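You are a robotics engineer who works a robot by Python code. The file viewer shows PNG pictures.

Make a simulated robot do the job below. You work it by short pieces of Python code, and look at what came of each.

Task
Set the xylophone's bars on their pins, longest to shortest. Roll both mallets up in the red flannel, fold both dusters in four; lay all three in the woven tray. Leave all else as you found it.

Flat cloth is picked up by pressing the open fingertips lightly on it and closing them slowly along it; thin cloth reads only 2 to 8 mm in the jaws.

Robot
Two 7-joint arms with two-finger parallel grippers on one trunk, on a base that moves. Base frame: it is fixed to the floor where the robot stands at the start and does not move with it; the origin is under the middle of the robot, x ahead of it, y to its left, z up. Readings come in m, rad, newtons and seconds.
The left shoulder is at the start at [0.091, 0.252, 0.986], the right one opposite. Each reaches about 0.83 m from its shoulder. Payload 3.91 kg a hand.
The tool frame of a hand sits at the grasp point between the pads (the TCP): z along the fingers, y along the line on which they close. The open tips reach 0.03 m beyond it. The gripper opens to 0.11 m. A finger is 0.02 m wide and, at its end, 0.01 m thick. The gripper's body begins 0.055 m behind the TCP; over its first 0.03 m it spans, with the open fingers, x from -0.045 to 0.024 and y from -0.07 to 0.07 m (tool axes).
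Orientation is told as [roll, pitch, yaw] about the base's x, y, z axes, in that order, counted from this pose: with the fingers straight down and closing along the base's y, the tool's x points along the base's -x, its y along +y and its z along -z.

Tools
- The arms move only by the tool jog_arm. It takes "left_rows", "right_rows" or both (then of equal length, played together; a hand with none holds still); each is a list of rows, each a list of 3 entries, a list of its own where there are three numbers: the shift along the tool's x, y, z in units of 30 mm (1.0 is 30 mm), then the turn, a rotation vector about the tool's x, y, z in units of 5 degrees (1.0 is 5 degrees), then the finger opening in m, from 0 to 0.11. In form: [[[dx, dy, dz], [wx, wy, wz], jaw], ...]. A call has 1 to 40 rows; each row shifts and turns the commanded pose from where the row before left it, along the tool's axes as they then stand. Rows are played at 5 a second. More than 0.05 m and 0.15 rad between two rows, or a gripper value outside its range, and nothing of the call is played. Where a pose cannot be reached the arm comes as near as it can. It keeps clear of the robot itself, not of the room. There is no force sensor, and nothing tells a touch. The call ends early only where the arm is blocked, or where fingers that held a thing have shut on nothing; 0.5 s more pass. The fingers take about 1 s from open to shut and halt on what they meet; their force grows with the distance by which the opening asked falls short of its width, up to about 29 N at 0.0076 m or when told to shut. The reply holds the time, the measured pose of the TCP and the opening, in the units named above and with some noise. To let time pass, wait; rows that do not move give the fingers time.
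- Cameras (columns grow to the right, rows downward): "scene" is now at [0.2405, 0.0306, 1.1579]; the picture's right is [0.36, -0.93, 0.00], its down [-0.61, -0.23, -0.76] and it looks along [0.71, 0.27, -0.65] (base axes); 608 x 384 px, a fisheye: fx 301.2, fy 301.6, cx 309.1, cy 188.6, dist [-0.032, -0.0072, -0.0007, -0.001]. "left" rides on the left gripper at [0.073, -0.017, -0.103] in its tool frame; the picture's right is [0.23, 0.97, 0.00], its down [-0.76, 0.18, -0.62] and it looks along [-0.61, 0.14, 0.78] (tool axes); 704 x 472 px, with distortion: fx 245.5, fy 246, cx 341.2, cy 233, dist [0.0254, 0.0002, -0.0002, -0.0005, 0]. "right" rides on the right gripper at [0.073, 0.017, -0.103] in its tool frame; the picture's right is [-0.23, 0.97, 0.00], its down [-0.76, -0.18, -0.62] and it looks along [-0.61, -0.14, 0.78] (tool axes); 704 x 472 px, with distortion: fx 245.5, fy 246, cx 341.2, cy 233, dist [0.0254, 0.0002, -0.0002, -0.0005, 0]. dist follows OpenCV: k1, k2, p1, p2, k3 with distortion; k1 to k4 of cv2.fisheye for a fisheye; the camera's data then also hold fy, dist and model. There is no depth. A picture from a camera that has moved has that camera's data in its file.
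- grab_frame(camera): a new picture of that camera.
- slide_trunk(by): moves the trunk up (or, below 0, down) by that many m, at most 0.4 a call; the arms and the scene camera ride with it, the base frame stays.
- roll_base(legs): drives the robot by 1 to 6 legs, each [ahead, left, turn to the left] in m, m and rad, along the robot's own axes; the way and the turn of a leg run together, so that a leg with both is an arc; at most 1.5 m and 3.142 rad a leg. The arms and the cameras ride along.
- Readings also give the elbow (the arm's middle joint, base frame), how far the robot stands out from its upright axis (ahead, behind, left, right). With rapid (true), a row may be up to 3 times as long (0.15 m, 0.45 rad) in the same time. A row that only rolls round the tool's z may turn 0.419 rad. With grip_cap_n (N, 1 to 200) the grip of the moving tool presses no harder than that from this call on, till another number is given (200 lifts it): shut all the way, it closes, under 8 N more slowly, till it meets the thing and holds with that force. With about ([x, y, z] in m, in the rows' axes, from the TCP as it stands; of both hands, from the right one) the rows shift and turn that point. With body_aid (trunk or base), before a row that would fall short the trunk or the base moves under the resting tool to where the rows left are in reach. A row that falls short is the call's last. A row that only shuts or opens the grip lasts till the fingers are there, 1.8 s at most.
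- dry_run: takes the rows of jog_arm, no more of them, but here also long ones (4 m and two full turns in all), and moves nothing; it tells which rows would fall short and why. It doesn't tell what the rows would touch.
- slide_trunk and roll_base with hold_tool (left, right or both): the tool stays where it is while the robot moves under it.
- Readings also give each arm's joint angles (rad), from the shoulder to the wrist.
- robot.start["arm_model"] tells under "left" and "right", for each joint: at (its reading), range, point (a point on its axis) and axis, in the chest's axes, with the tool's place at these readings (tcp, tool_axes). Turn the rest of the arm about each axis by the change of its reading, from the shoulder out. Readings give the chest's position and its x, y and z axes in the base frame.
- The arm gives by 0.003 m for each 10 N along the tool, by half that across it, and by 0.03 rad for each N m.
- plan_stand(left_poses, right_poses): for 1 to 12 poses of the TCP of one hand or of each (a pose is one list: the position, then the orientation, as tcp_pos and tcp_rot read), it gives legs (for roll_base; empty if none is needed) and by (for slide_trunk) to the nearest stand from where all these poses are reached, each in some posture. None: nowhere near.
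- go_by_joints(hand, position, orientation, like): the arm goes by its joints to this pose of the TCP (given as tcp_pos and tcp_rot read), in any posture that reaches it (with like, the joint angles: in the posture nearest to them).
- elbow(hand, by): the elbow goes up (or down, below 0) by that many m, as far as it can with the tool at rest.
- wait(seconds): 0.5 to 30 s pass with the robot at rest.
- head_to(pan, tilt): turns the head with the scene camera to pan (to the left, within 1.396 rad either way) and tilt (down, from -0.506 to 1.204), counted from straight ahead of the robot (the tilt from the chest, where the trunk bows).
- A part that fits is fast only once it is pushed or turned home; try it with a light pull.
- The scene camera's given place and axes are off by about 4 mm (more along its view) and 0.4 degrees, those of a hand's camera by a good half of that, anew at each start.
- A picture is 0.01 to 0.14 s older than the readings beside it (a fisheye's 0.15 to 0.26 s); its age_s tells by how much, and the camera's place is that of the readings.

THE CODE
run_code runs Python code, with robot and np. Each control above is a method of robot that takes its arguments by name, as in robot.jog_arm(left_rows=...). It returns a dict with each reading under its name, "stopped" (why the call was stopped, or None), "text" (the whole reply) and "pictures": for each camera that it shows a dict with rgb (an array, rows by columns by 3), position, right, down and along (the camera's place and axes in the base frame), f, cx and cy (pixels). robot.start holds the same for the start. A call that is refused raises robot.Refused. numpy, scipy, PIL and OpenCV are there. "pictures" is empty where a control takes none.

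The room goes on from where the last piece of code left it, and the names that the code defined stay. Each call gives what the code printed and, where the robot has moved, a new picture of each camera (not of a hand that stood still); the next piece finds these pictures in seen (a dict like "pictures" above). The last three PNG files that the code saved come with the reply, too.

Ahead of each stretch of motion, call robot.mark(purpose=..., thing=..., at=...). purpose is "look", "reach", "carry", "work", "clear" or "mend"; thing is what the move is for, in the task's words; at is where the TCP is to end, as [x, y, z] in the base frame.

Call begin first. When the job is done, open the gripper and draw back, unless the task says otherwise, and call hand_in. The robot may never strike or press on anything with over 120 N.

Request:
begin()

```text
The code runs in /workdir/runs/start0.
time: 0.0
left_tcp_pos: [0.4249, 0.397, 1.0283]
left_tcp_rot: [-0.005, 0.007, 0.0]
left_gripper_width: 0.1101
left_joint angles: [2.937, 1.22, -1.723, 1.852, -1.154, 2.007, -2.433]
left_elbow: [0.1999, 0.5541, 1.0781]
right_tcp_pos: [0.3675, 0.0015, 0.9322]
right_tcp_rot: [-0.002, 0.005, -0.004]
right_gripper_width: 0.1101
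right_joint angles: [2.443, 0.23, -1.363, 1.988, 1.897, -1.712, 1.808]
right_elbow: [0.411, -0.2991, 1.07]
trunk travel left (down, up): [-0.245, 0.269]
robot x, y, heading: [-0.0016, -0.0005, -0.001]
stands out: [0.48, 0.32, 0.62, 0.36]
chest position: [0.0744, 0.0, 0.9984]
chest axes: [[0.8042, 0.0, -0.5944], [0.0, 1.0, 0.0], [0.5944, 0.0, 0.8042]]
head pan, tilt: [0.367, 0.709]
at 0 s; pictures: scene, right, left
```

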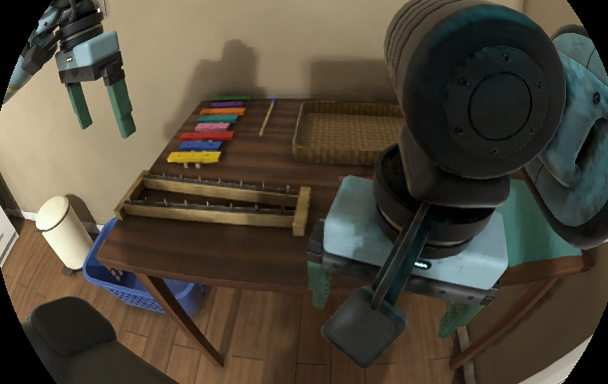

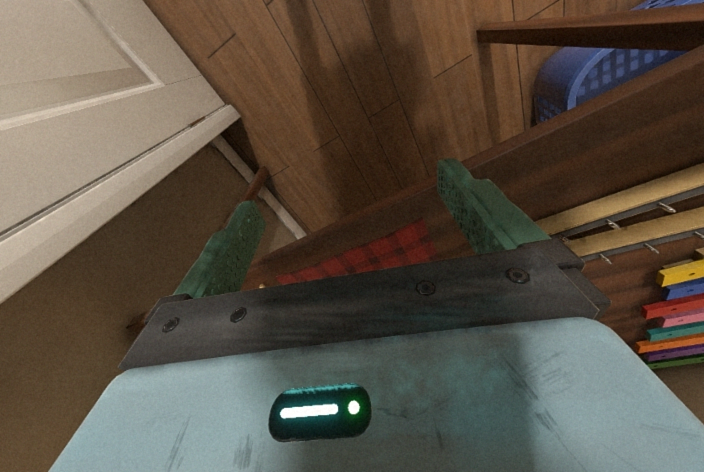

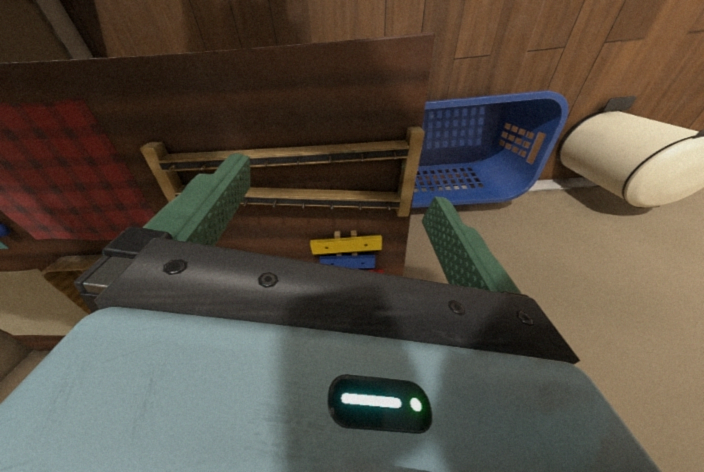

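```python
import numpy as np, cv2, json
from PIL import Image
s=robot.start
for k,v in s.items():
    if k not in('pictures',): print(k, v)
for k,p in s['pictures'].items():
    print(k,{a:(b if a!='rgb' else b.shape) for a,b in p.items()})
im=Image.fromarray(s['pictures']['scene']['rgb']); im.resize((1824,1152),Image.LANCZOS).save('a.png')
```

```text
stopped None
text time: 0.0
left_tcp_pos: [0.4249, 0.397, 1.0283]
left_tcp_rot: [-0.005, 0.007, 0.0]
left_gripper_width: 0.1101
left_joint angles: [2.937, 1.22, -1.723, 1.852, -1.154, 2.007, -2.433]
left_elbow: [0.1999, 0.5541, 1.0781]
right_tcp_pos: [0.3675, 0.0015, 0.9322]
right_tcp_rot: [-0.002, 0.005, -0.004]
right_gripper_width: 0.1101
right_joint angles: [2.443, 0.23, -1.363, 1.988, 1.897, -1.712, 1.808]
right_elbow: [0.411, -0.2991, 1.07]
trunk travel left (down, up): [-0.245, 0.269]
robot x, y, heading: [-0.0016, -0.0005, -0.001]
stands out: [0.48, 0.32, 0.62, 0.36]
chest position: [0.0744, 0.0, 0.9984]
chest axes: [[0.8042, 0.0, -0.5944], [0.0, 1.0, 0.0], [0.5944, 0.0, 0.8042]]
head pan, tilt: [0.367, 0.709]
time 0.0
left_tcp_pos [0.4249, 0.397, 1.0283]
left_tcp_rot [-0.005, 0.007, 0.0]
left_gripper_width 0.1101
left_joint angles [2.937, 1.22, -1.723, 1.852, -1.154, 2.007, -2.433]
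left_elbow [0.1999, 0.5541, 1.0781]
right_tcp_pos [0.3675, 0.0015, 0.9322]
right_tcp_rot [-0.002, 0.005, -0.004]
right_gripper_width 0.1101
right_joint angles [2.443, 0.23, -1.363, 1.988, 1.897, -1.712, 1.808]
right_elbow [0.411, -0.2991, 1.07]
trunk travel left (down, up) [-0.245, 0.269]
robot x, y, heading [-0.0016, -0.0005, -0.001]
stands out [0.48, 0.32, 0.62, 0.36]
chest position [0.0744, 0.0, 0.9984]
chest axes [[0.8042, 0.0, -0.5944], [0.0, 1.0, 0.0], [0.5944, 0.0, 0.8042]]
head pan, tilt [0.367, 0.709]
arm_model {'left': {'at': [2.93669, 1.21929, -1.72316, 1.85249, -1.15349, 2.00765, -2.43369], 'range': [[-1.15192, 2.96706], [-0.40143, 2.56563], [-2.56563, 2.56563], [0.03491, 2.51327], [-2.86234, 2.86234], [-2.00713, 2.00713], [-3.00197, 3.00197]], 'point': [[0.02, 0.182, 0.0], [0.02, 0.252, 0.0], [0.027, 0.3457, 0.0337], [0.0534, 0.5542, 0.1385], [0.0882, 0.5207, 0.2292], [0.1519, 0.3979, 0.3858], [0.1843, 0.3976, 0.3413]], 'axis': [[0.0, -1.0, 0.0], [-0.9791, 0.0, 0.2035], [-0.0701, -0.9389, -0.3371], [0.9387, 0.0523, -0.3407], [-0.3047, 0.5879, -0.7494], [0.5278, 0.7592, 0.3809], [-0.5894, 0.0045, 0.8078]], 'slides': [False, False, False, False, False, False, False], 'tcp': [0.2639, 0.397, 0.2323], 'tool_axes': [[-0.8078, 0.0008, -0.5894], [0.0033, 1.0, -0.0031], [0.5894, -0.0045, -0.8078]]}, 'right': {'at': [2.44416, 0.22986, -1.3624, 1.98706, 1.8963, -1.71182, 1.80799], 'range': [[-1.15192, 2.96706], [-0.40143, 2.56563], [-2.56563, 2.56563], [0.03491, 2.51327], [-2.86234, 2.86234], [-2.00713, 2.00713], [-3.00197, 3.00197]], 'point': [[0.02, -0.182, 0.0], [0.02, -0.252, 0.0], [0.0824, -0.2748, 0.0745], [0.2277, -0.2993, 0.2575], [0.2184, -0.1992, 0.2793], [0.1627, 0.002, 0.2743], [0.1951, 0.0019, 0.2299]], 'axis': [[0.0, -1.0, 0.0], [0.7664, 0.0, -0.6423], [0.6254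, -0.2279, 0.7463], [-0.7801, -0.2014, 0.5923], [-0.2669, 0.9634, -0.024], [0.7856, 0.232, 0.5736], [0.5902, -0.0025, -0.8073]], 'slides': [False, False, False, False, False, False, False], 'tcp': [0.2748, 0.0015, 0.1209], 'tool_axes': [[-0.8072, 0.0031, -0.5902], [0.004, 1.0, -0.0002], [0.5902, -0.0025, -0.8073]]}}
scene {'position': array([0.2405, 0.0306, 1.1579]), 'right': array([ 0.3584, -0.9336,  0.    ]), 'down': array([-0.6071, -0.2331, -0.7597]), 'along': array([ 0.7092,  0.2722, -0.6503]), 'f': 301.2, 'cx': 309.1, 'cy': 188.6, 'fy': 301.6, 'dist': array([-0.032 , -0.0072, -0.0007, -0.001 ]), 'model': 'fisheye', 'age_s': 0.173, 'rgb': (384, 608, 3)}
right {'position': array([0.2944, 0.0186, 1.0353]), 'right': array([ 0.2294,  0.9733, -0.004 ]), 'down': array([ 0.7645, -0.1777,  0.6197]), 'along': array([ 0.6024, -0.1453, -0.7848]), 'f': 245.5, 'cx': 341.2, 'cy': 233.0, 'fy': 246.0, 'dist': array([ 0.0254,  0.0002, -0.0002, -0.0005,  0.    ]), 'model': 'radial', 'age_s': 0.02, 'rgb': (472, 704, 3)}
left {'position': array([0.352 , 0.3803, 1.131 ]), 'right': array([-0.227 ,  0.9739, -0.0031]), 'down': array([0.7655, 0.1804, 0.6176]), 'along': array([ 0.602 ,  0.1378, -0.7865]), 'f': 245.5, 'cx': 341.2, 'cy': 233.0, 'fy': 246.0, 'dist': array([ 0.0254,  0.0002, -0.0002, -0.0005,  0.    ]), 'model': 'radial', 'age_s': 0.042, 'rgb': (472, 704, 3)}
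at 0 s; pictures: a.png
```

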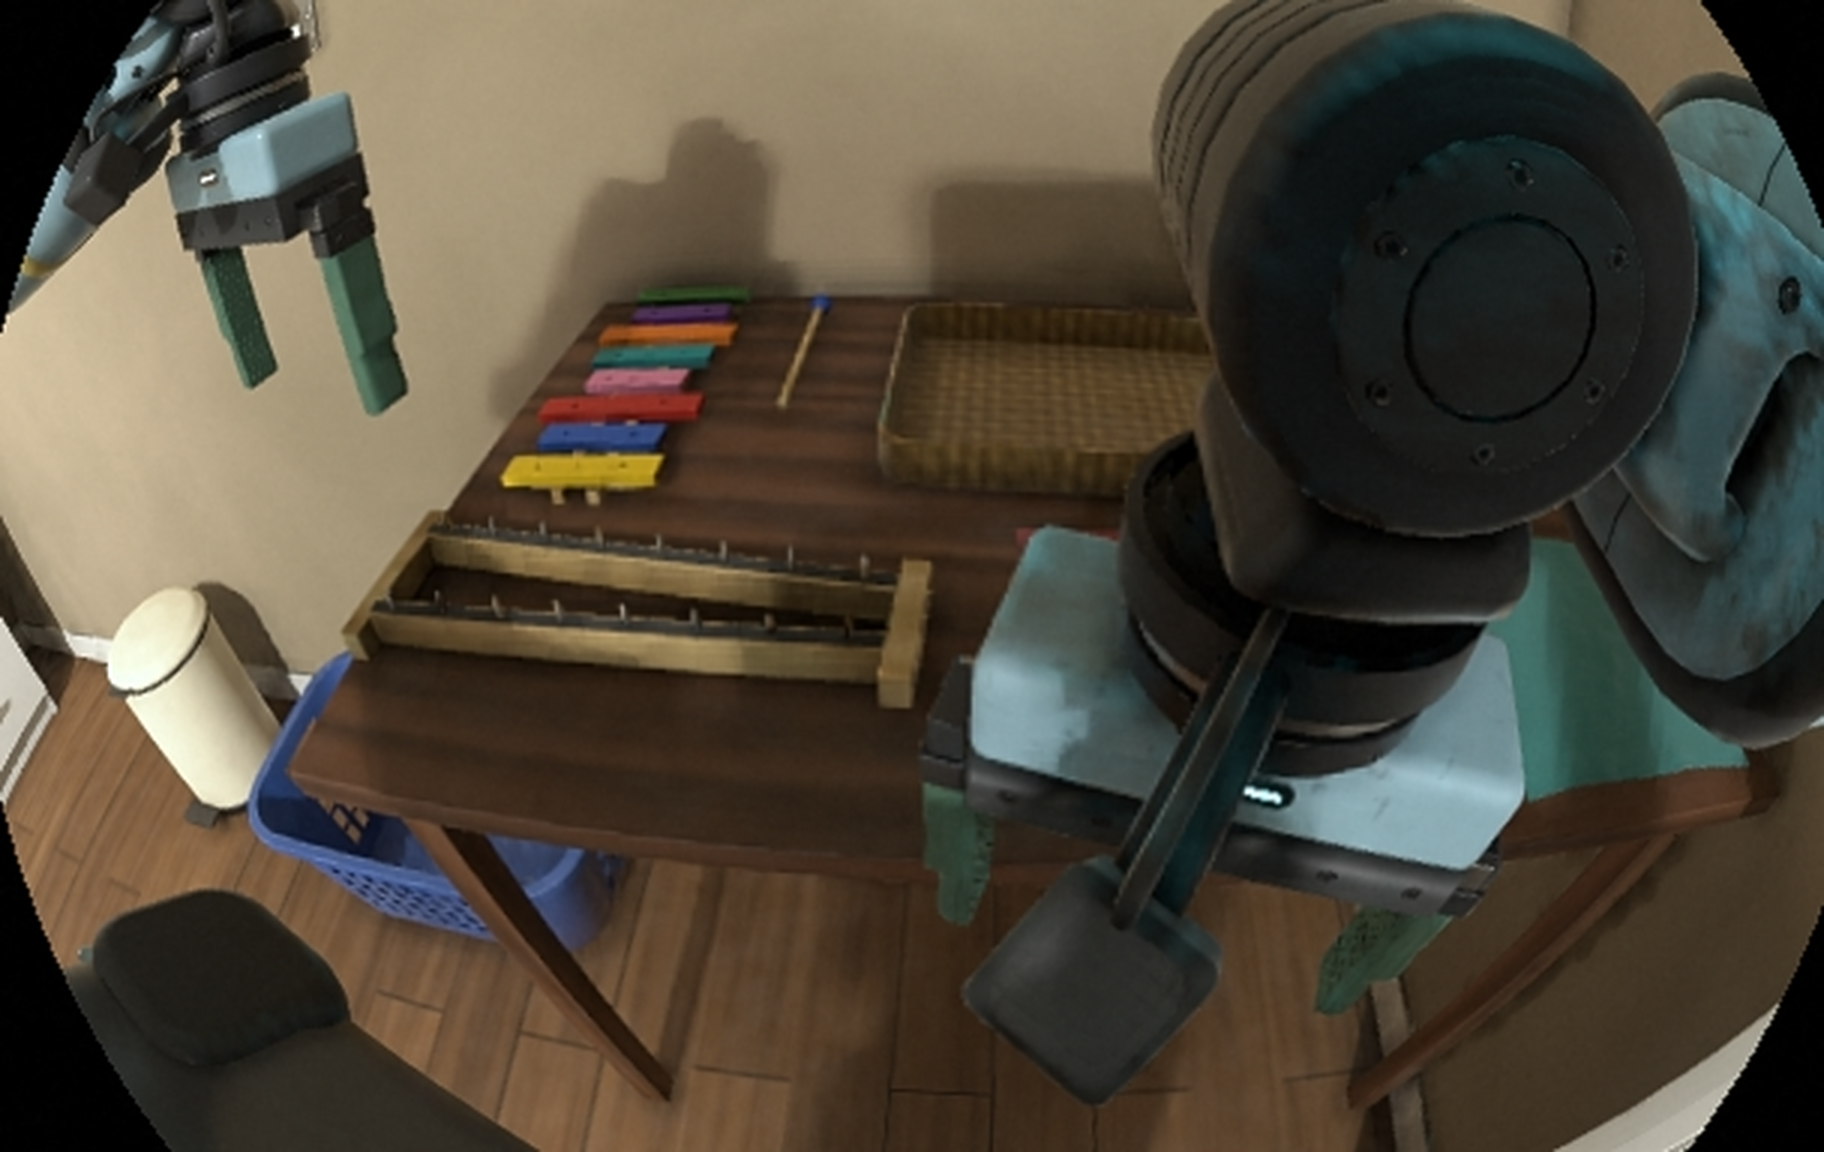

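```python
from scipy.spatial.transform import Rotation as Rot
from scipy.optimize import least_squares
import copy,pickle
def camR(p): return np.stack([p['right'],p['down'],p['along']],1)
def camRo(p):
    U,_,Vt=np.linalg.svd(camR(p)); return U@Vt
def Kof(p): return np.array([[p['f'],0,p['cx']],[0,p.get('fy',p['f']),p['cy']],[0,0,1.]])
def rays(p,uv):
    uv=np.asarray(uv,float).reshape(-1,1,2)
    if p['model']=='fisheye':
        x=(uv[:,0,0]-p['cx'])/p['f']; y=(uv[:,0,1]-p['cy'])/p['fy']; rd=np.hypot(x,y)+1e-12
        th=rd.copy(); k=p['dist']
        for _ in range(30):
            th=rd/(1+k[0]*th**2+k[1]*th**4+k[2]*th**6+k[3]*th**8)
        d=np.stack([np.sin(th)*x/rd,np.sin(th)*y/rd,np.cos(th)],1)
    else:
        n=cv2.undistortPointsIter(uv,Kof(p),np.asarray(p['dist'],float),None,None,(3,50,1e-9)).reshape(-1,2)
        d=np.c_[n,np.ones(len(n))]; d/=np.linalg.norm(d,axis=1)[:,None]
    return d@camRo(p).T
def proj(p,X):
    X=np.asarray(X,float).reshape(-1,3); c=(X-p['position'])@camRo(p); k=p['dist']
    if p['model']=='fisheye':
        r=np.hypot(c[:,0],c[:,1])+1e-12; th=np.arctan2(r,c[:,2])
        td=th*(1+k[0]*th**2+k[1]*th**4+k[2]*th**6+k[3]*th**8)
        return np.stack([p['cx']+p['f']*td*c[:,0]/r,p['cy']+p['fy']*td*c[:,1]/r],1)
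    z=np.maximum(c[:,2],1e-3); x=c[:,0]/z;y=c[:,1]/z;r2=x*x+y*y
    rad=1+k[0]*r2+k[1]*r2**2+k[4]*r2**3
    xd=x*rad+2*k[2]*x*y+k[3]*(r2+2*x*x); yd=y*rad+k[2]*(r2+2*y*y)+2*k[3]*x*y
    o=np.stack([p['cx']+p['f']*xd,p['cy']+p['fy']*yd],1); o[c[:,2]<1e-3]=-1e4
    return o
def onz(p,uv,z):
    d=rays(p,uv); t=(z-p['position'][2])/d[:,2]; return p['position']+d*t[:,None]
def tri(obs):
    A=np.zeros((3,3));b=np.zeros(3)
    for p,uv in obs:
        d=rays(p,uv)[0]; M=np.eye(3)-np.outer(d,d); A+=M;b+=M@p['position']
    X=np.linalg.solve(A,b)
    return X,[np.round(proj(p,X)[0]-np.array(uv),1) for p,uv in obs]
from PIL import ImageDraw
def zoom(p,box,sc,name,grid=True,pts=None,gam=1.0,step=None):
    rgb=p['rgb'] if isinstance(p,dict) else p
    x0,y0,x1,y1=box
    a=rgb[y0:y1,x0:x1].astype(np.float32)
    if gam!=1: a=255*(a/255)**gam
    a=cv2.resize(a,None,fx=sc,fy=sc,interpolation=cv2.INTER_CUBIC).clip(0,255).astype(np.uint8)
    im=Image.fromarray(a); d=ImageDraw.Draw(im)
    if grid:
        st=step or (10 if sc>=6 else 20 if sc>=3 else 50)
        for x in range((x0//st+1)*st,x1,st):
            X=(x-x0+.5)*sc; d.line([X,0,X,8],fill=(255,255,0)); d.text((X+2,8),str(x),fill=(255,255,0))
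        for y in range((y0//st+1)*st,y1,st):
            Y=(y-y0+.5)*sc; d.line([0,Y,8,Y],fill=(255,255,0)); d.text((10,Y-5),str(y),fill=(255,255,0))
    if pts is not None:
        for u,v in np.asarray(pts).reshape(-1,2):
            X=(u-x0+.5)*sc;Y=(v-y0+.5)*sc; d.ellipse([X-3,Y-3,X+3,Y+3],outline=(0,255,255))
    im.save(name); return im
S0=copy.deepcopy(s['pictures'])
zoom(S0['left'],(0,0,704,472),2.5,'a.png',gam=.8)
zoom(S0['right'],(0,0,704,472),2.5,'b.png',gam=.8)
zoom(S0['scene'],(100,80,340,250),7,'c.png',gam=.8)
```

```text
at 0 s; pictures: a.png, b.png, c.png
```

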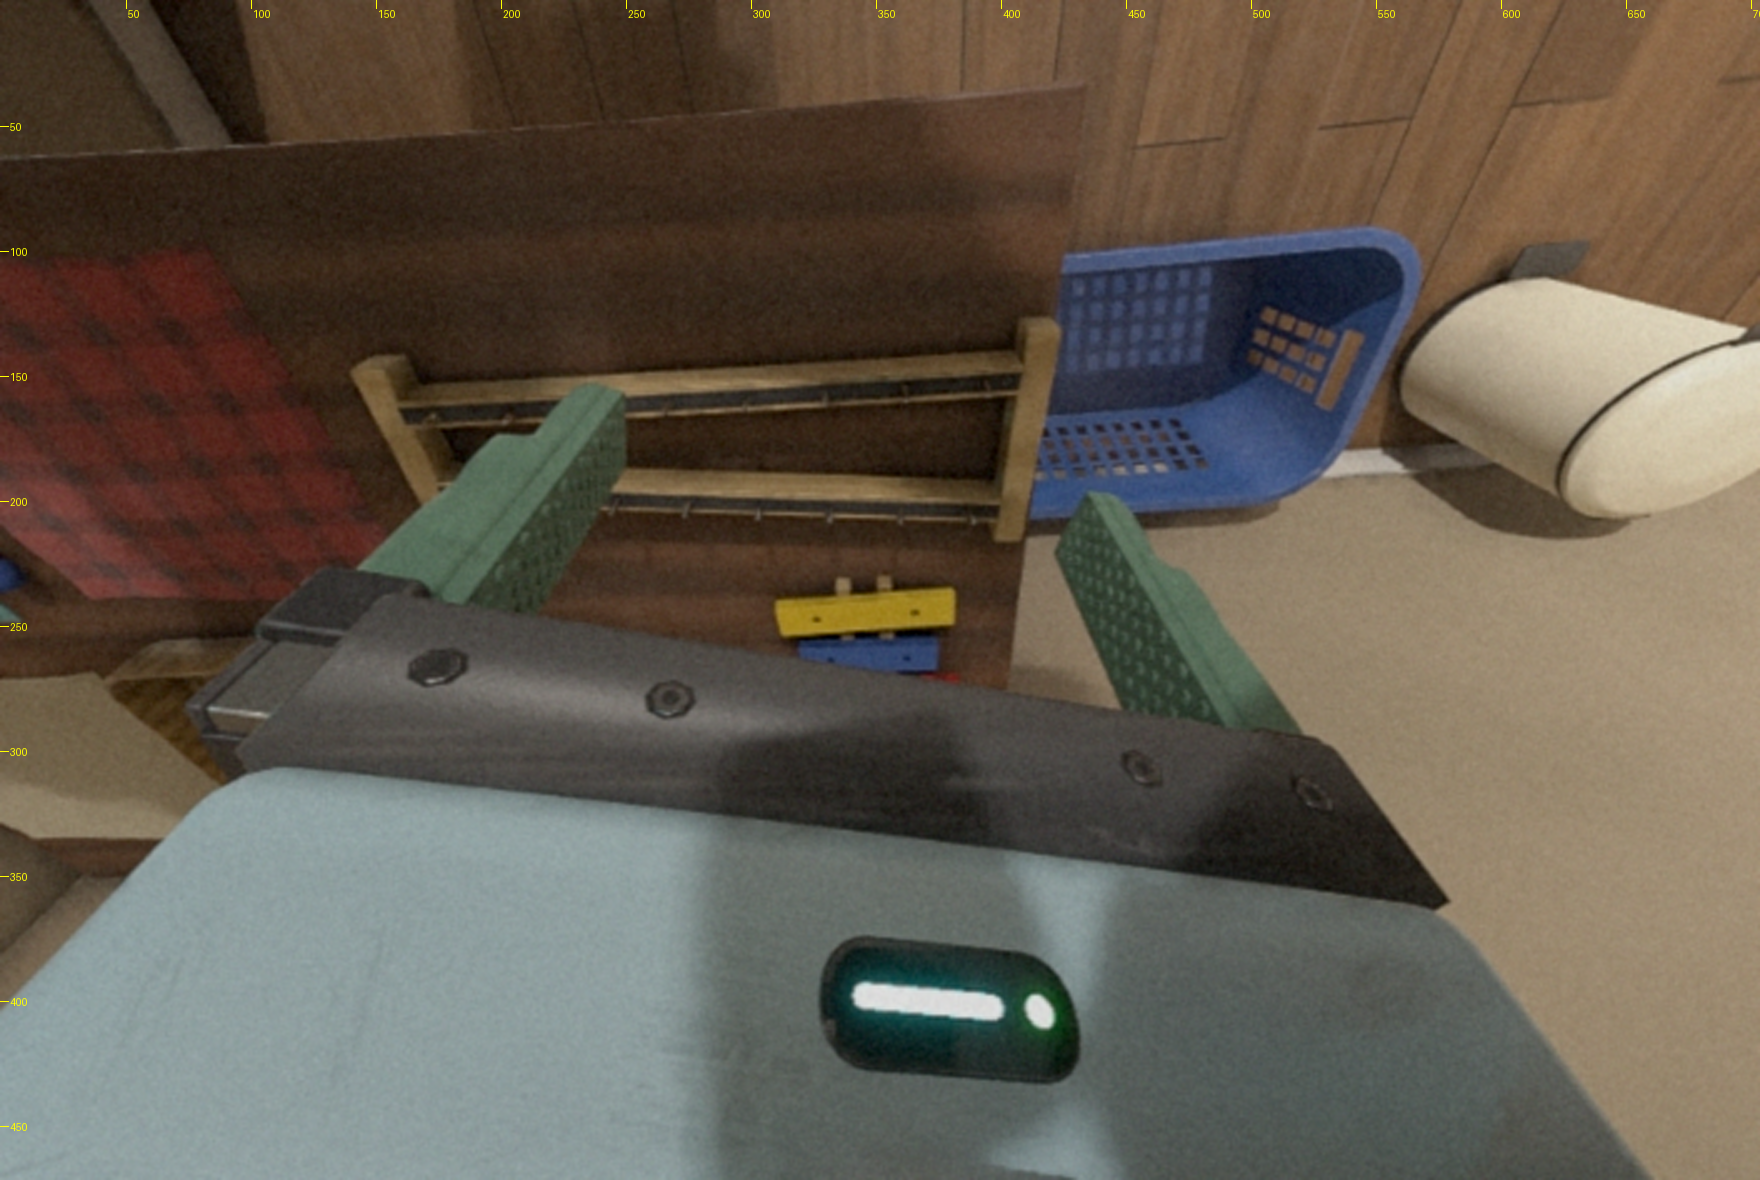

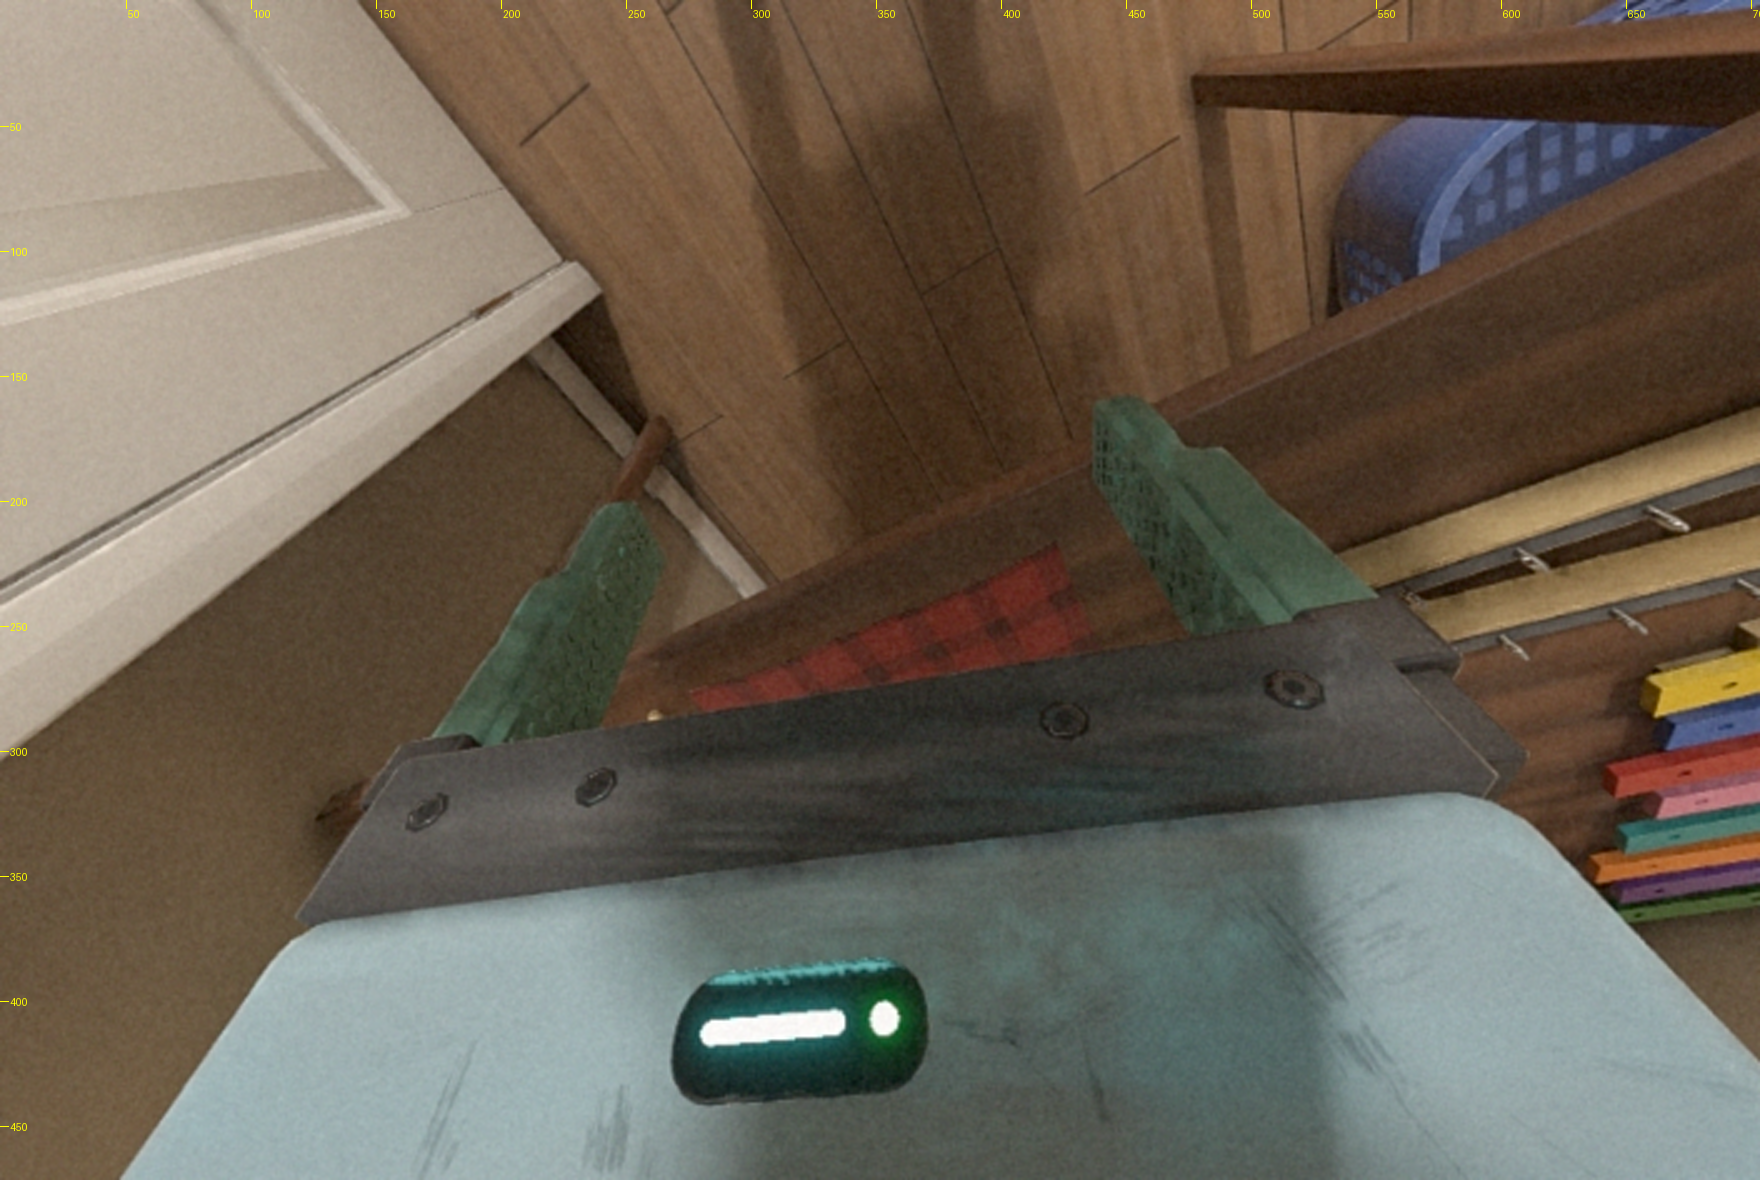

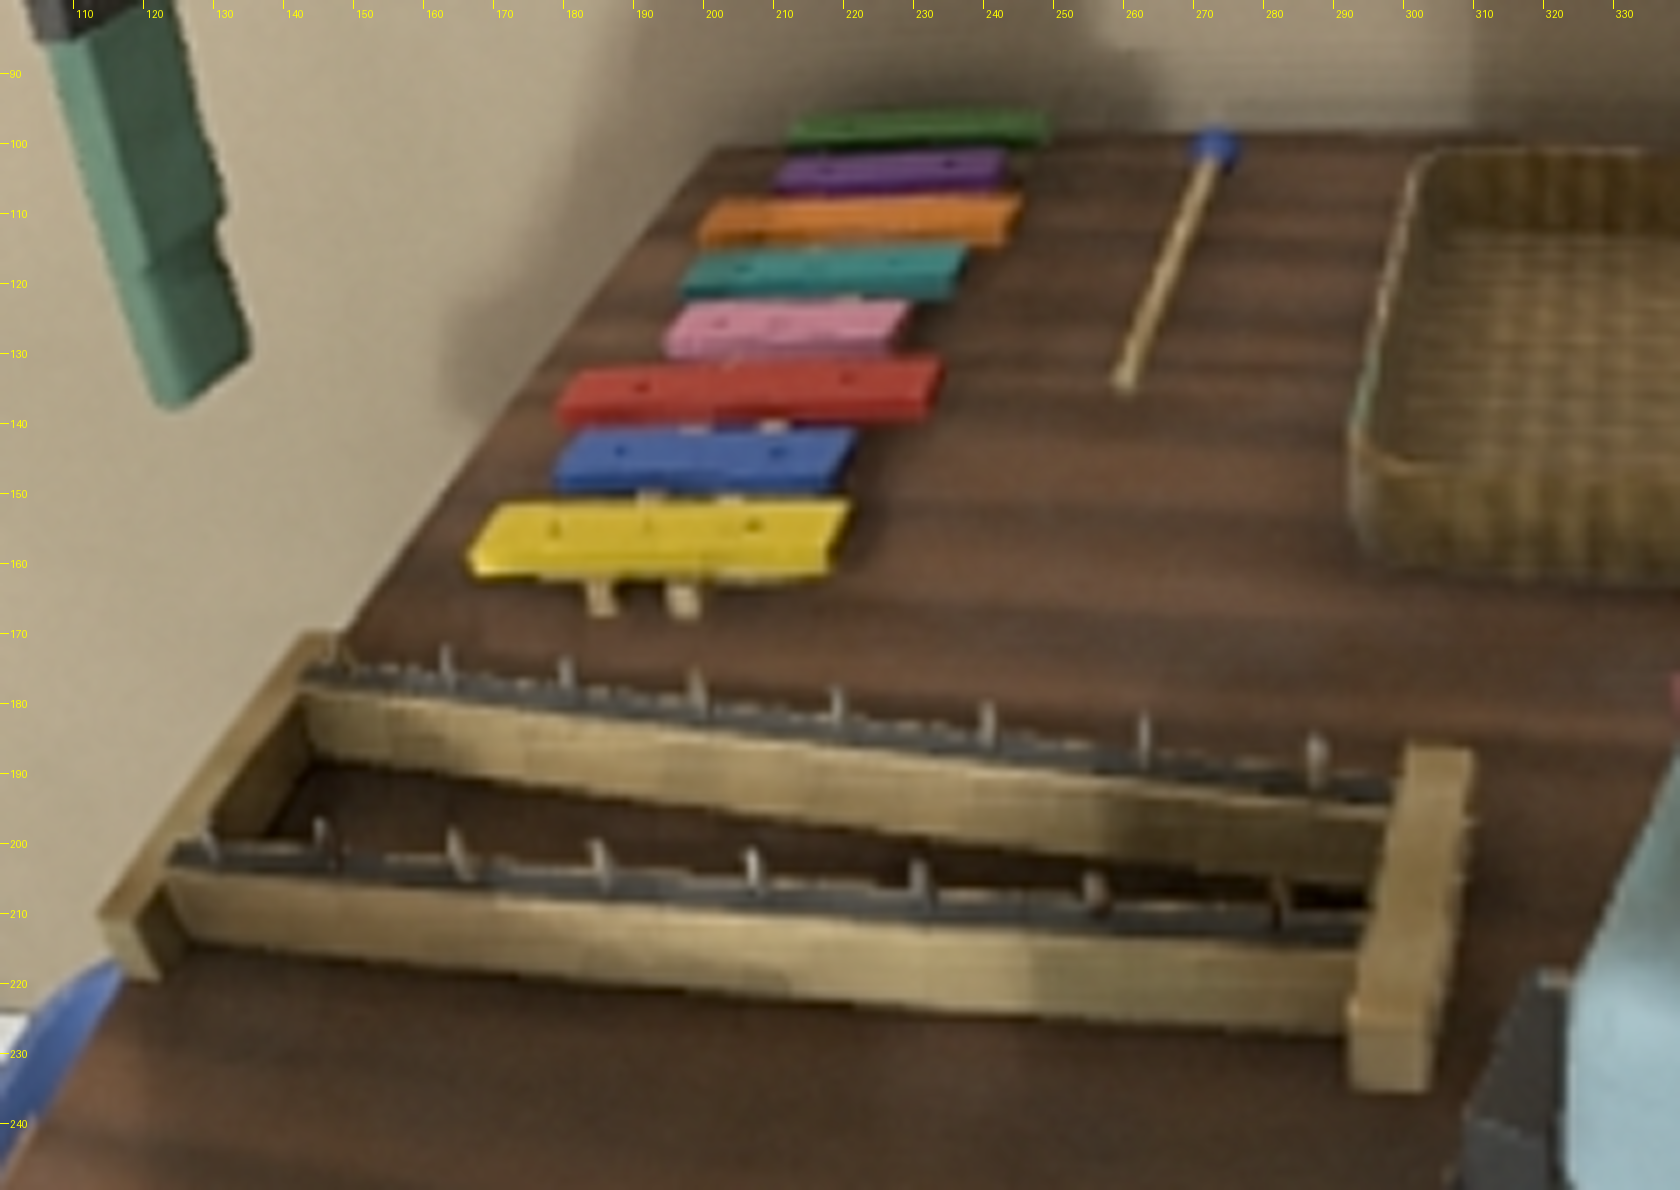

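```python
sc,L,R=S0['scene'],S0['left'],S0['right']
for n,o in dict(corner=[(sc,(96.5,257)),(L,(433,34))],y1=[(sc,(178.7,155)),(L,(365.3,244.5))],y2=[(sc,(207.2,154.5)),(L,(326.3,247.3)),(R,(691.5,273.5))],
  b2=[(sc,(210.8,144.3)),(L,(330,263.5)),(R,(692,290))],
  fr=[(sc,(113.5,210.3)),(L,(422.5,131))],fr2=[(sc,(292.5,224)),(L,(152.5,146.5))],red=[(L,(80,99)),(R,(422.5,217))]).items():
    print(n,tri(o))
def topview(p,z,xr,yr,res=0.001,name=None,T=None,gam=.8,grid=0.05,pts=None):
    # image up = +x, left = +y (in frame T: 2x2 rot + origin)
    xs=np.arange(xr[1],xr[0],-res); ys=np.arange(yr[1],yr[0],-res)
    XX,YY=np.meshgrid(xs,ys,indexing='ij'); P=np.stack([XX.ravel(),YY.ravel(),np.full(XX.size,z)],1)
    if T is not None: P=T(P)
    uv=proj(p,P).astype(np.float32).reshape(len(xs),len(ys),2)
    a=cv2.remap(p['rgb'],uv[...,0],uv[...,1],cv2.INTER_CUBIC)
    a=(255*(a/255.)**gam).astype(np.uint8)
    if name is None: return a
    im=Image.fromarray(a); d=ImageDraw.Draw(im)
    if grid:
        for x in np.arange(np.ceil(xr[0]/grid)*grid,xr[1],grid):
            Y=(xr[1]-x)/res; d.line([0,Y,10,Y],fill=(255,255,0)); d.text((12,Y-5),'%.3f'%x,fill=(255,255,0))
            for y in np.arange(np.ceil(yr[0]/grid)*grid,yr[1],grid):
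                X=(yr[1]-y)/res; d.line([X-2,Y,X+2,Y],fill=(255,255,0)); d.line([X,Y-2,X,Y+2],fill=(255,255,0))
        for y in np.arange(np.ceil(yr[0]/grid)*grid,yr[1],grid):
            X=(yr[1]-y)/res; d.line([X,0,X,10],fill=(255,255,0)); d.text((X+2,10),'%.3f'%y,fill=(255,255,0))
    if pts is not None:
        for q in pts:
            X=(yr[1]-q[1])/res;Y=(xr[1]-q[0])/res; d.ellipse([X-4,Y-4,X+4,Y+4],outline=(0,255,255))
    im.save(name); return a
```

```text
corner (array([0.32918301, 0.47427258, 0.78892657]), [array([-0.4,  0.2]), array([-0.7,  1. ])])
y1 (array([0.61268846, 0.48092035, 0.81516957]), [array([-0.8,  1.3]), array([-0.8,  1.8])])
y2 (array([0.64882361, 0.42059325, 0.80049951]), [array([2.1, 3.2]), array([-0.1,  2.5]), array([8.9, 0.5])])
b2 (array([0.6833282 , 0.4349724 , 0.80376974]), [array([2.1, 2.9]), array([0.1, 2. ]), array([8.1, 0.9])])
fr (array([0.41779038, 0.49490745, 0.81836886]), [array([-0.8,  0.7]), array([-1.2,  1.7])])
fr2 (array([0.51940279, 0.16802302, 0.81510982]), [array([-1.9,  3.2]), array([-1.9,  4.1])])
red (array([0.4891343 , 0.07672554, 0.7794857 ]), [array([ 0. , -0.1]), array([-0. ,  0.1])])
at 0 s; pictures: none, as the robot has not moved
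```

```python
topview(sc,0.785,(0.2,1.25),(-0.55,0.8),0.001,'a.png',grid=0.1)
topview(L,0.785,(0.2,1.25),(-0.55,0.8),0.001,'b.png',grid=0.1)
topview(R,0.785,(0.2,1.25),(-0.55,0.8),0.001,'c.png',grid=0.1)
for p,uv in [(R,(476,31)),(R,(266,167)),(sc,(223,366)),(sc,(451,368)),(R,(227,105)),(R,(143,0)),(R,(210,139)),(R,(300,238))]: print(uv,onz(p,[uv],0))
```

```text
(476, 31) [[0.38511066 0.43769754 0.        ]]
(266, 167) [[ 0.65256922 -0.41174994  0.        ]]
(223, 366) [[0.39575057 0.44831498 0.        ]]
(451, 368) [[ 0.67238796 -0.41570254  0.        ]]
(227, 105) [[ 0.3925458  -0.45220417  0.        ]]
(143, 0) [[ 0.08440884 -0.54980367  0.        ]]
(210, 139) [[ 0.49039181 -0.5844187   0.        ]]
(300, 238) [[ 1.07195781 -0.40011181  0.        ]]
at 0 s; pictures: a.png, b.png, c.png
```

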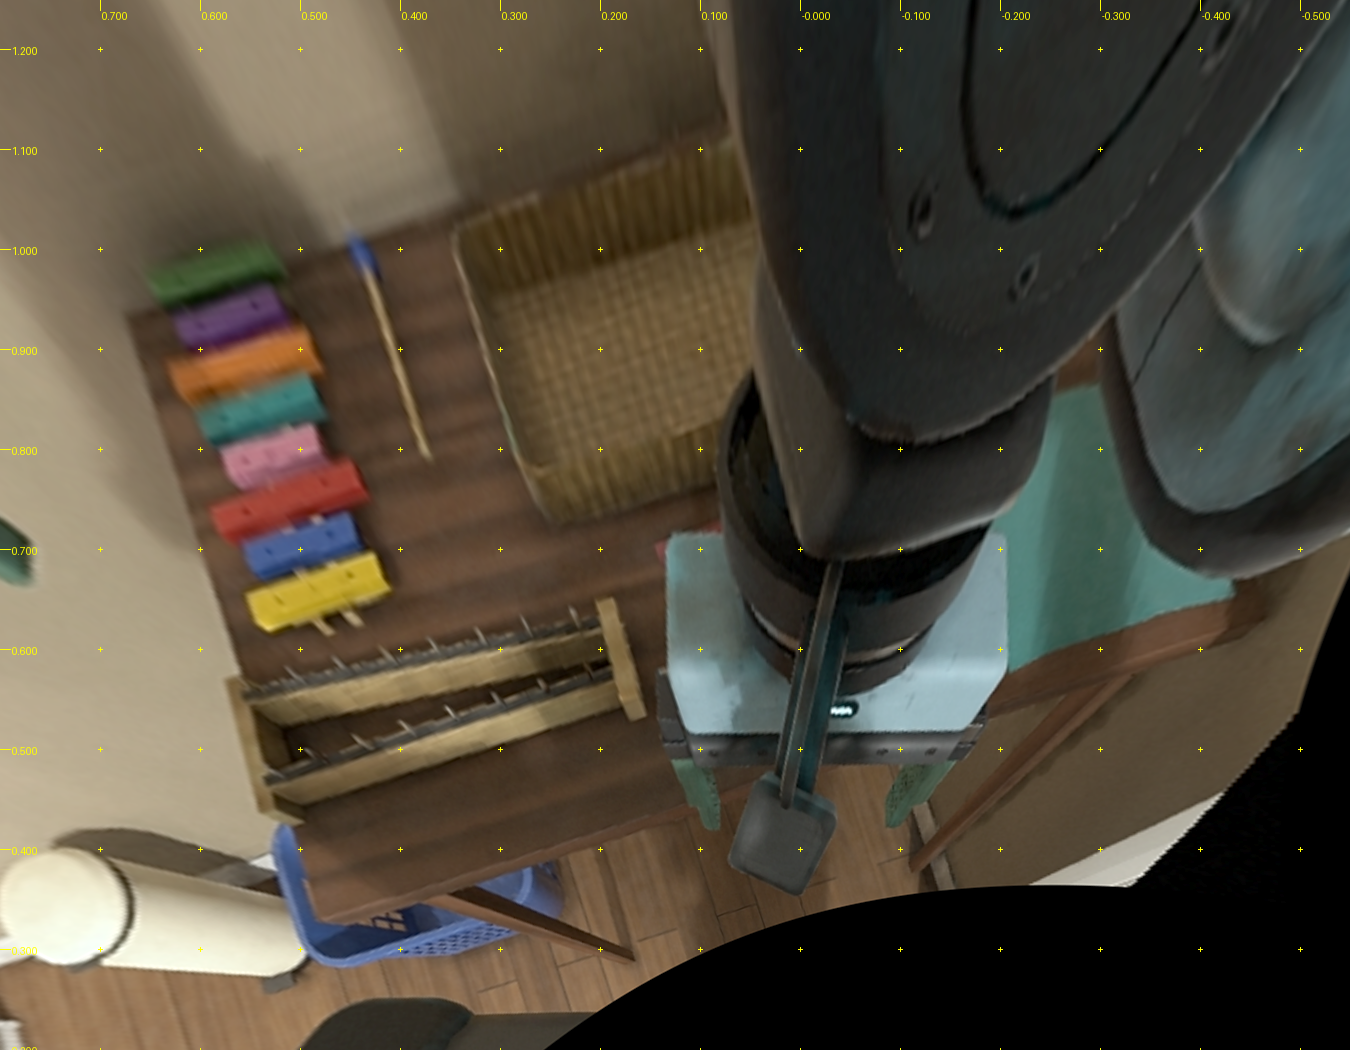

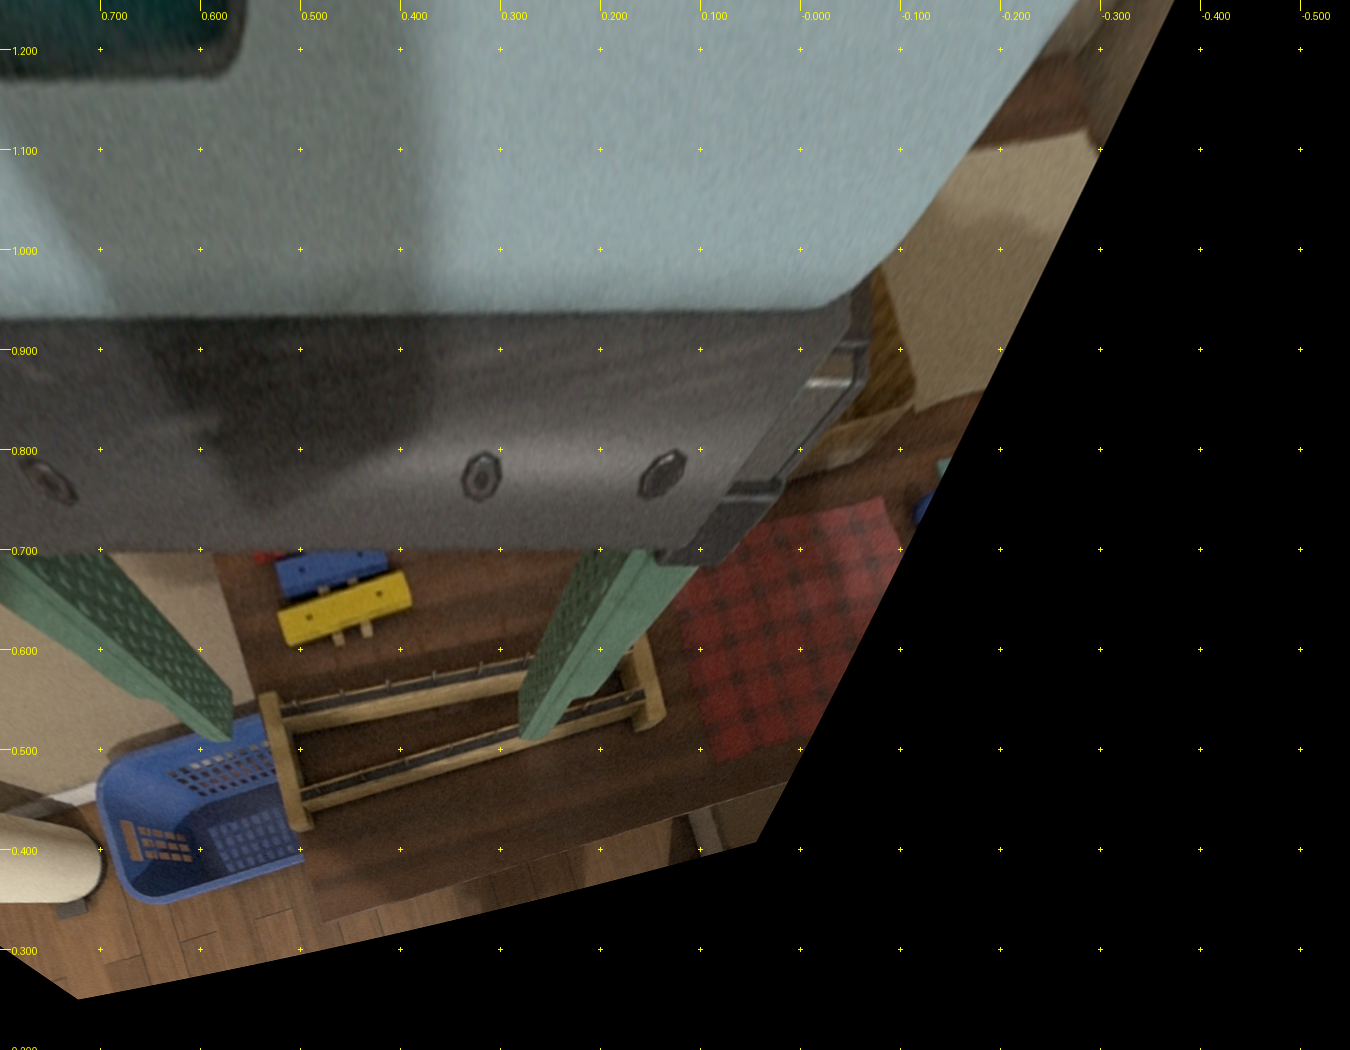

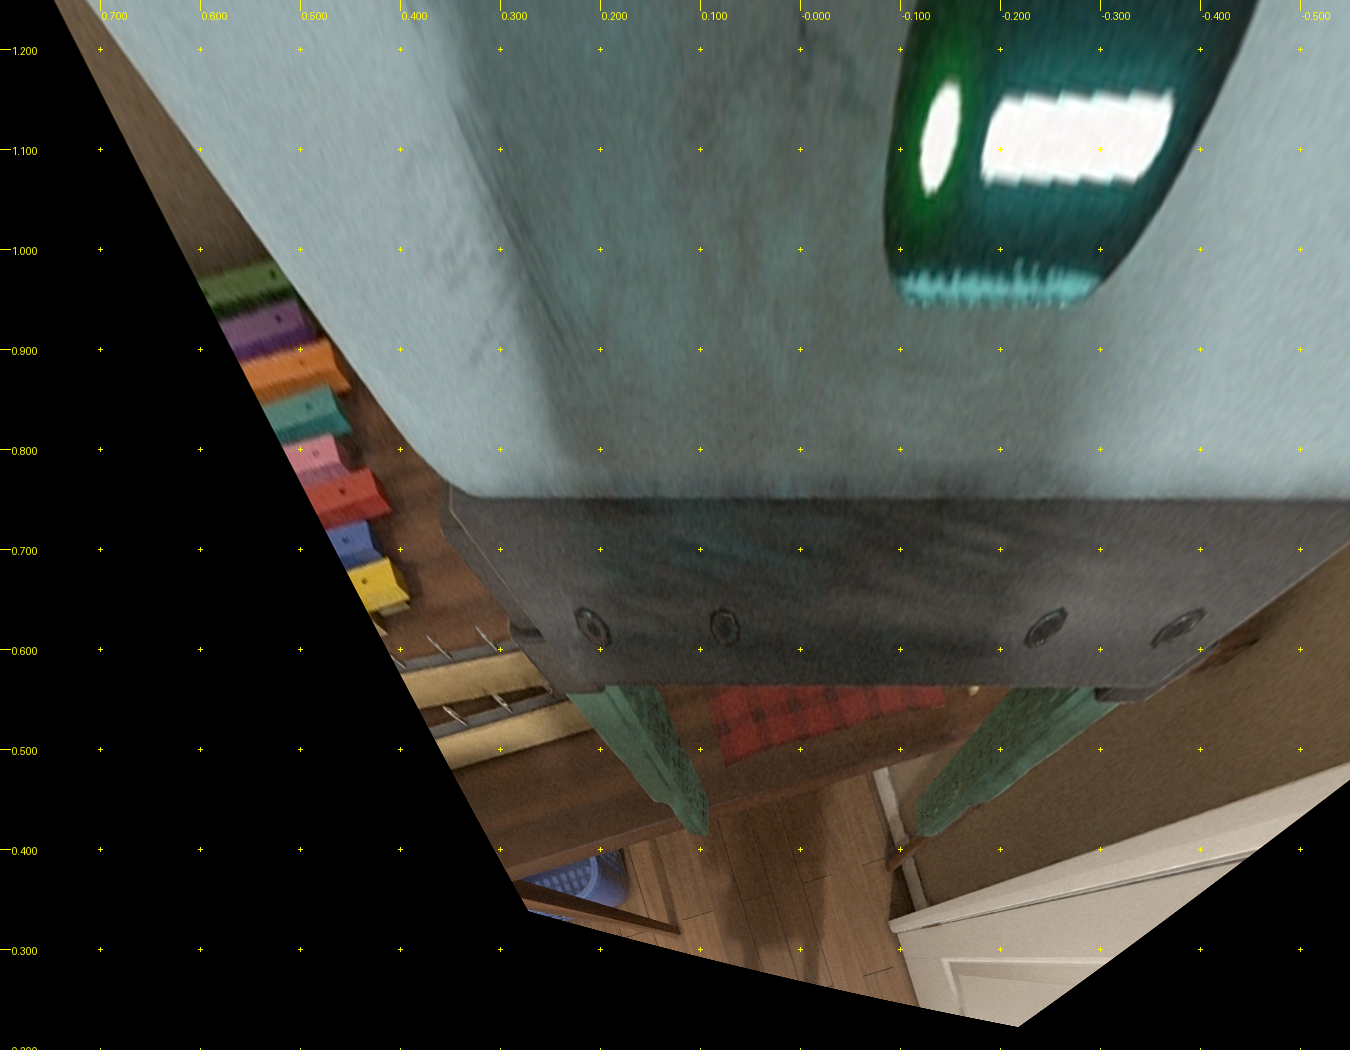

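```python
TH=0.30
Rt=Rot.from_euler('z',TH).as_matrix()
def T2B(P): return np.asarray(P,float)@Rt.T
def B2T(P): return np.asarray(P,float)@Rt
R0=np.diag([-1.,1,-1])
def rpy2R(r): return Rot.from_euler('xyz',r).as_matrix()@R0
def R2rpy(R): return Rot.from_matrix(R@R0.T).as_euler('xyz')
def Rtab(yaw=0,pitch=0,roll=0): return Rt@Rot.from_euler('xyz',[roll,pitch,yaw]).as_matrix()@R0
def pose(Pt,R): return list(T2B(Pt))+list(R2rpy(R))
zoom(sc,(0,170,260,384),6,'a.png',gam=.7)
for yaw in (np.pi/2,-np.pi/2):
    ps=[pose([1.04,0.25,0.83],Rtab(yaw)),pose([0.73,0.25,0.83],Rtab(yaw)),pose([0.62,0.32,0.85],Rtab(0)),pose([0.62,0.02,0.85],Rtab(0))]
    r=robot.plan_stand(left_poses=ps); print(r['text'])
    r=robot.plan_stand(right_poses=ps); print(r['text'])
X,e=tri([(sc,(84,272)),(L,(562,97))]); print(X,B2T(X),e)
for z in (0.15,0.25,0.35): print(z,B2T(onz(sc,[(35,310),(70,297),(112,328),(116,340),(175,383)],z))@Rt.T)
```

```text
legs: [[0.15, 0.15, 0.0], [0.0, 0.0, -0.524]]
by: -0.1
legs: [[0.15, 0.75, 0.0], [0.0, 0.0, 0.524]]
by: -0.2
legs: [[0.15, 0.15, 0.0], [0.0, 0.0, -0.524]]
by: -0.1
legs: [[0.15, 0.75, 0.0], [0.0, 0.0, 0.524]]
by: -0.2
[0.34775063 0.99962721 0.35282588] [0.62762891 0.85221301 0.35282588] [array([-0.5,  0.2]), array([-1. ,  0.7])]
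0.15 [[0.00640662 1.37835247 0.15      ]
 [0.22386497 1.20945545 0.15      ]
 [0.25612912 0.88229276 0.15      ]
 [0.22520759 0.82995552 0.15      ]
 [0.22603602 0.51455667 0.15      ]]
0.25 [[0.02963247 1.2446336  0.25      ]
 [0.22551543 1.0924939  0.25      ]
 [0.25457846 0.79779104 0.25      ]
 [0.22672484 0.75064651 0.25      ]
 [0.22747108 0.46654033 0.25      ]]
0.35 [[0.05285833 1.11091473 0.35      ]
 [0.2271659  0.97553236 0.35      ]
 [0.25302779 0.71328933 0.35      ]
 [0.2282421  0.6713375  0.35      ]
 [0.22890614 0.418524   0.35      ]]
at 0 s; pictures: scene, a.png
```

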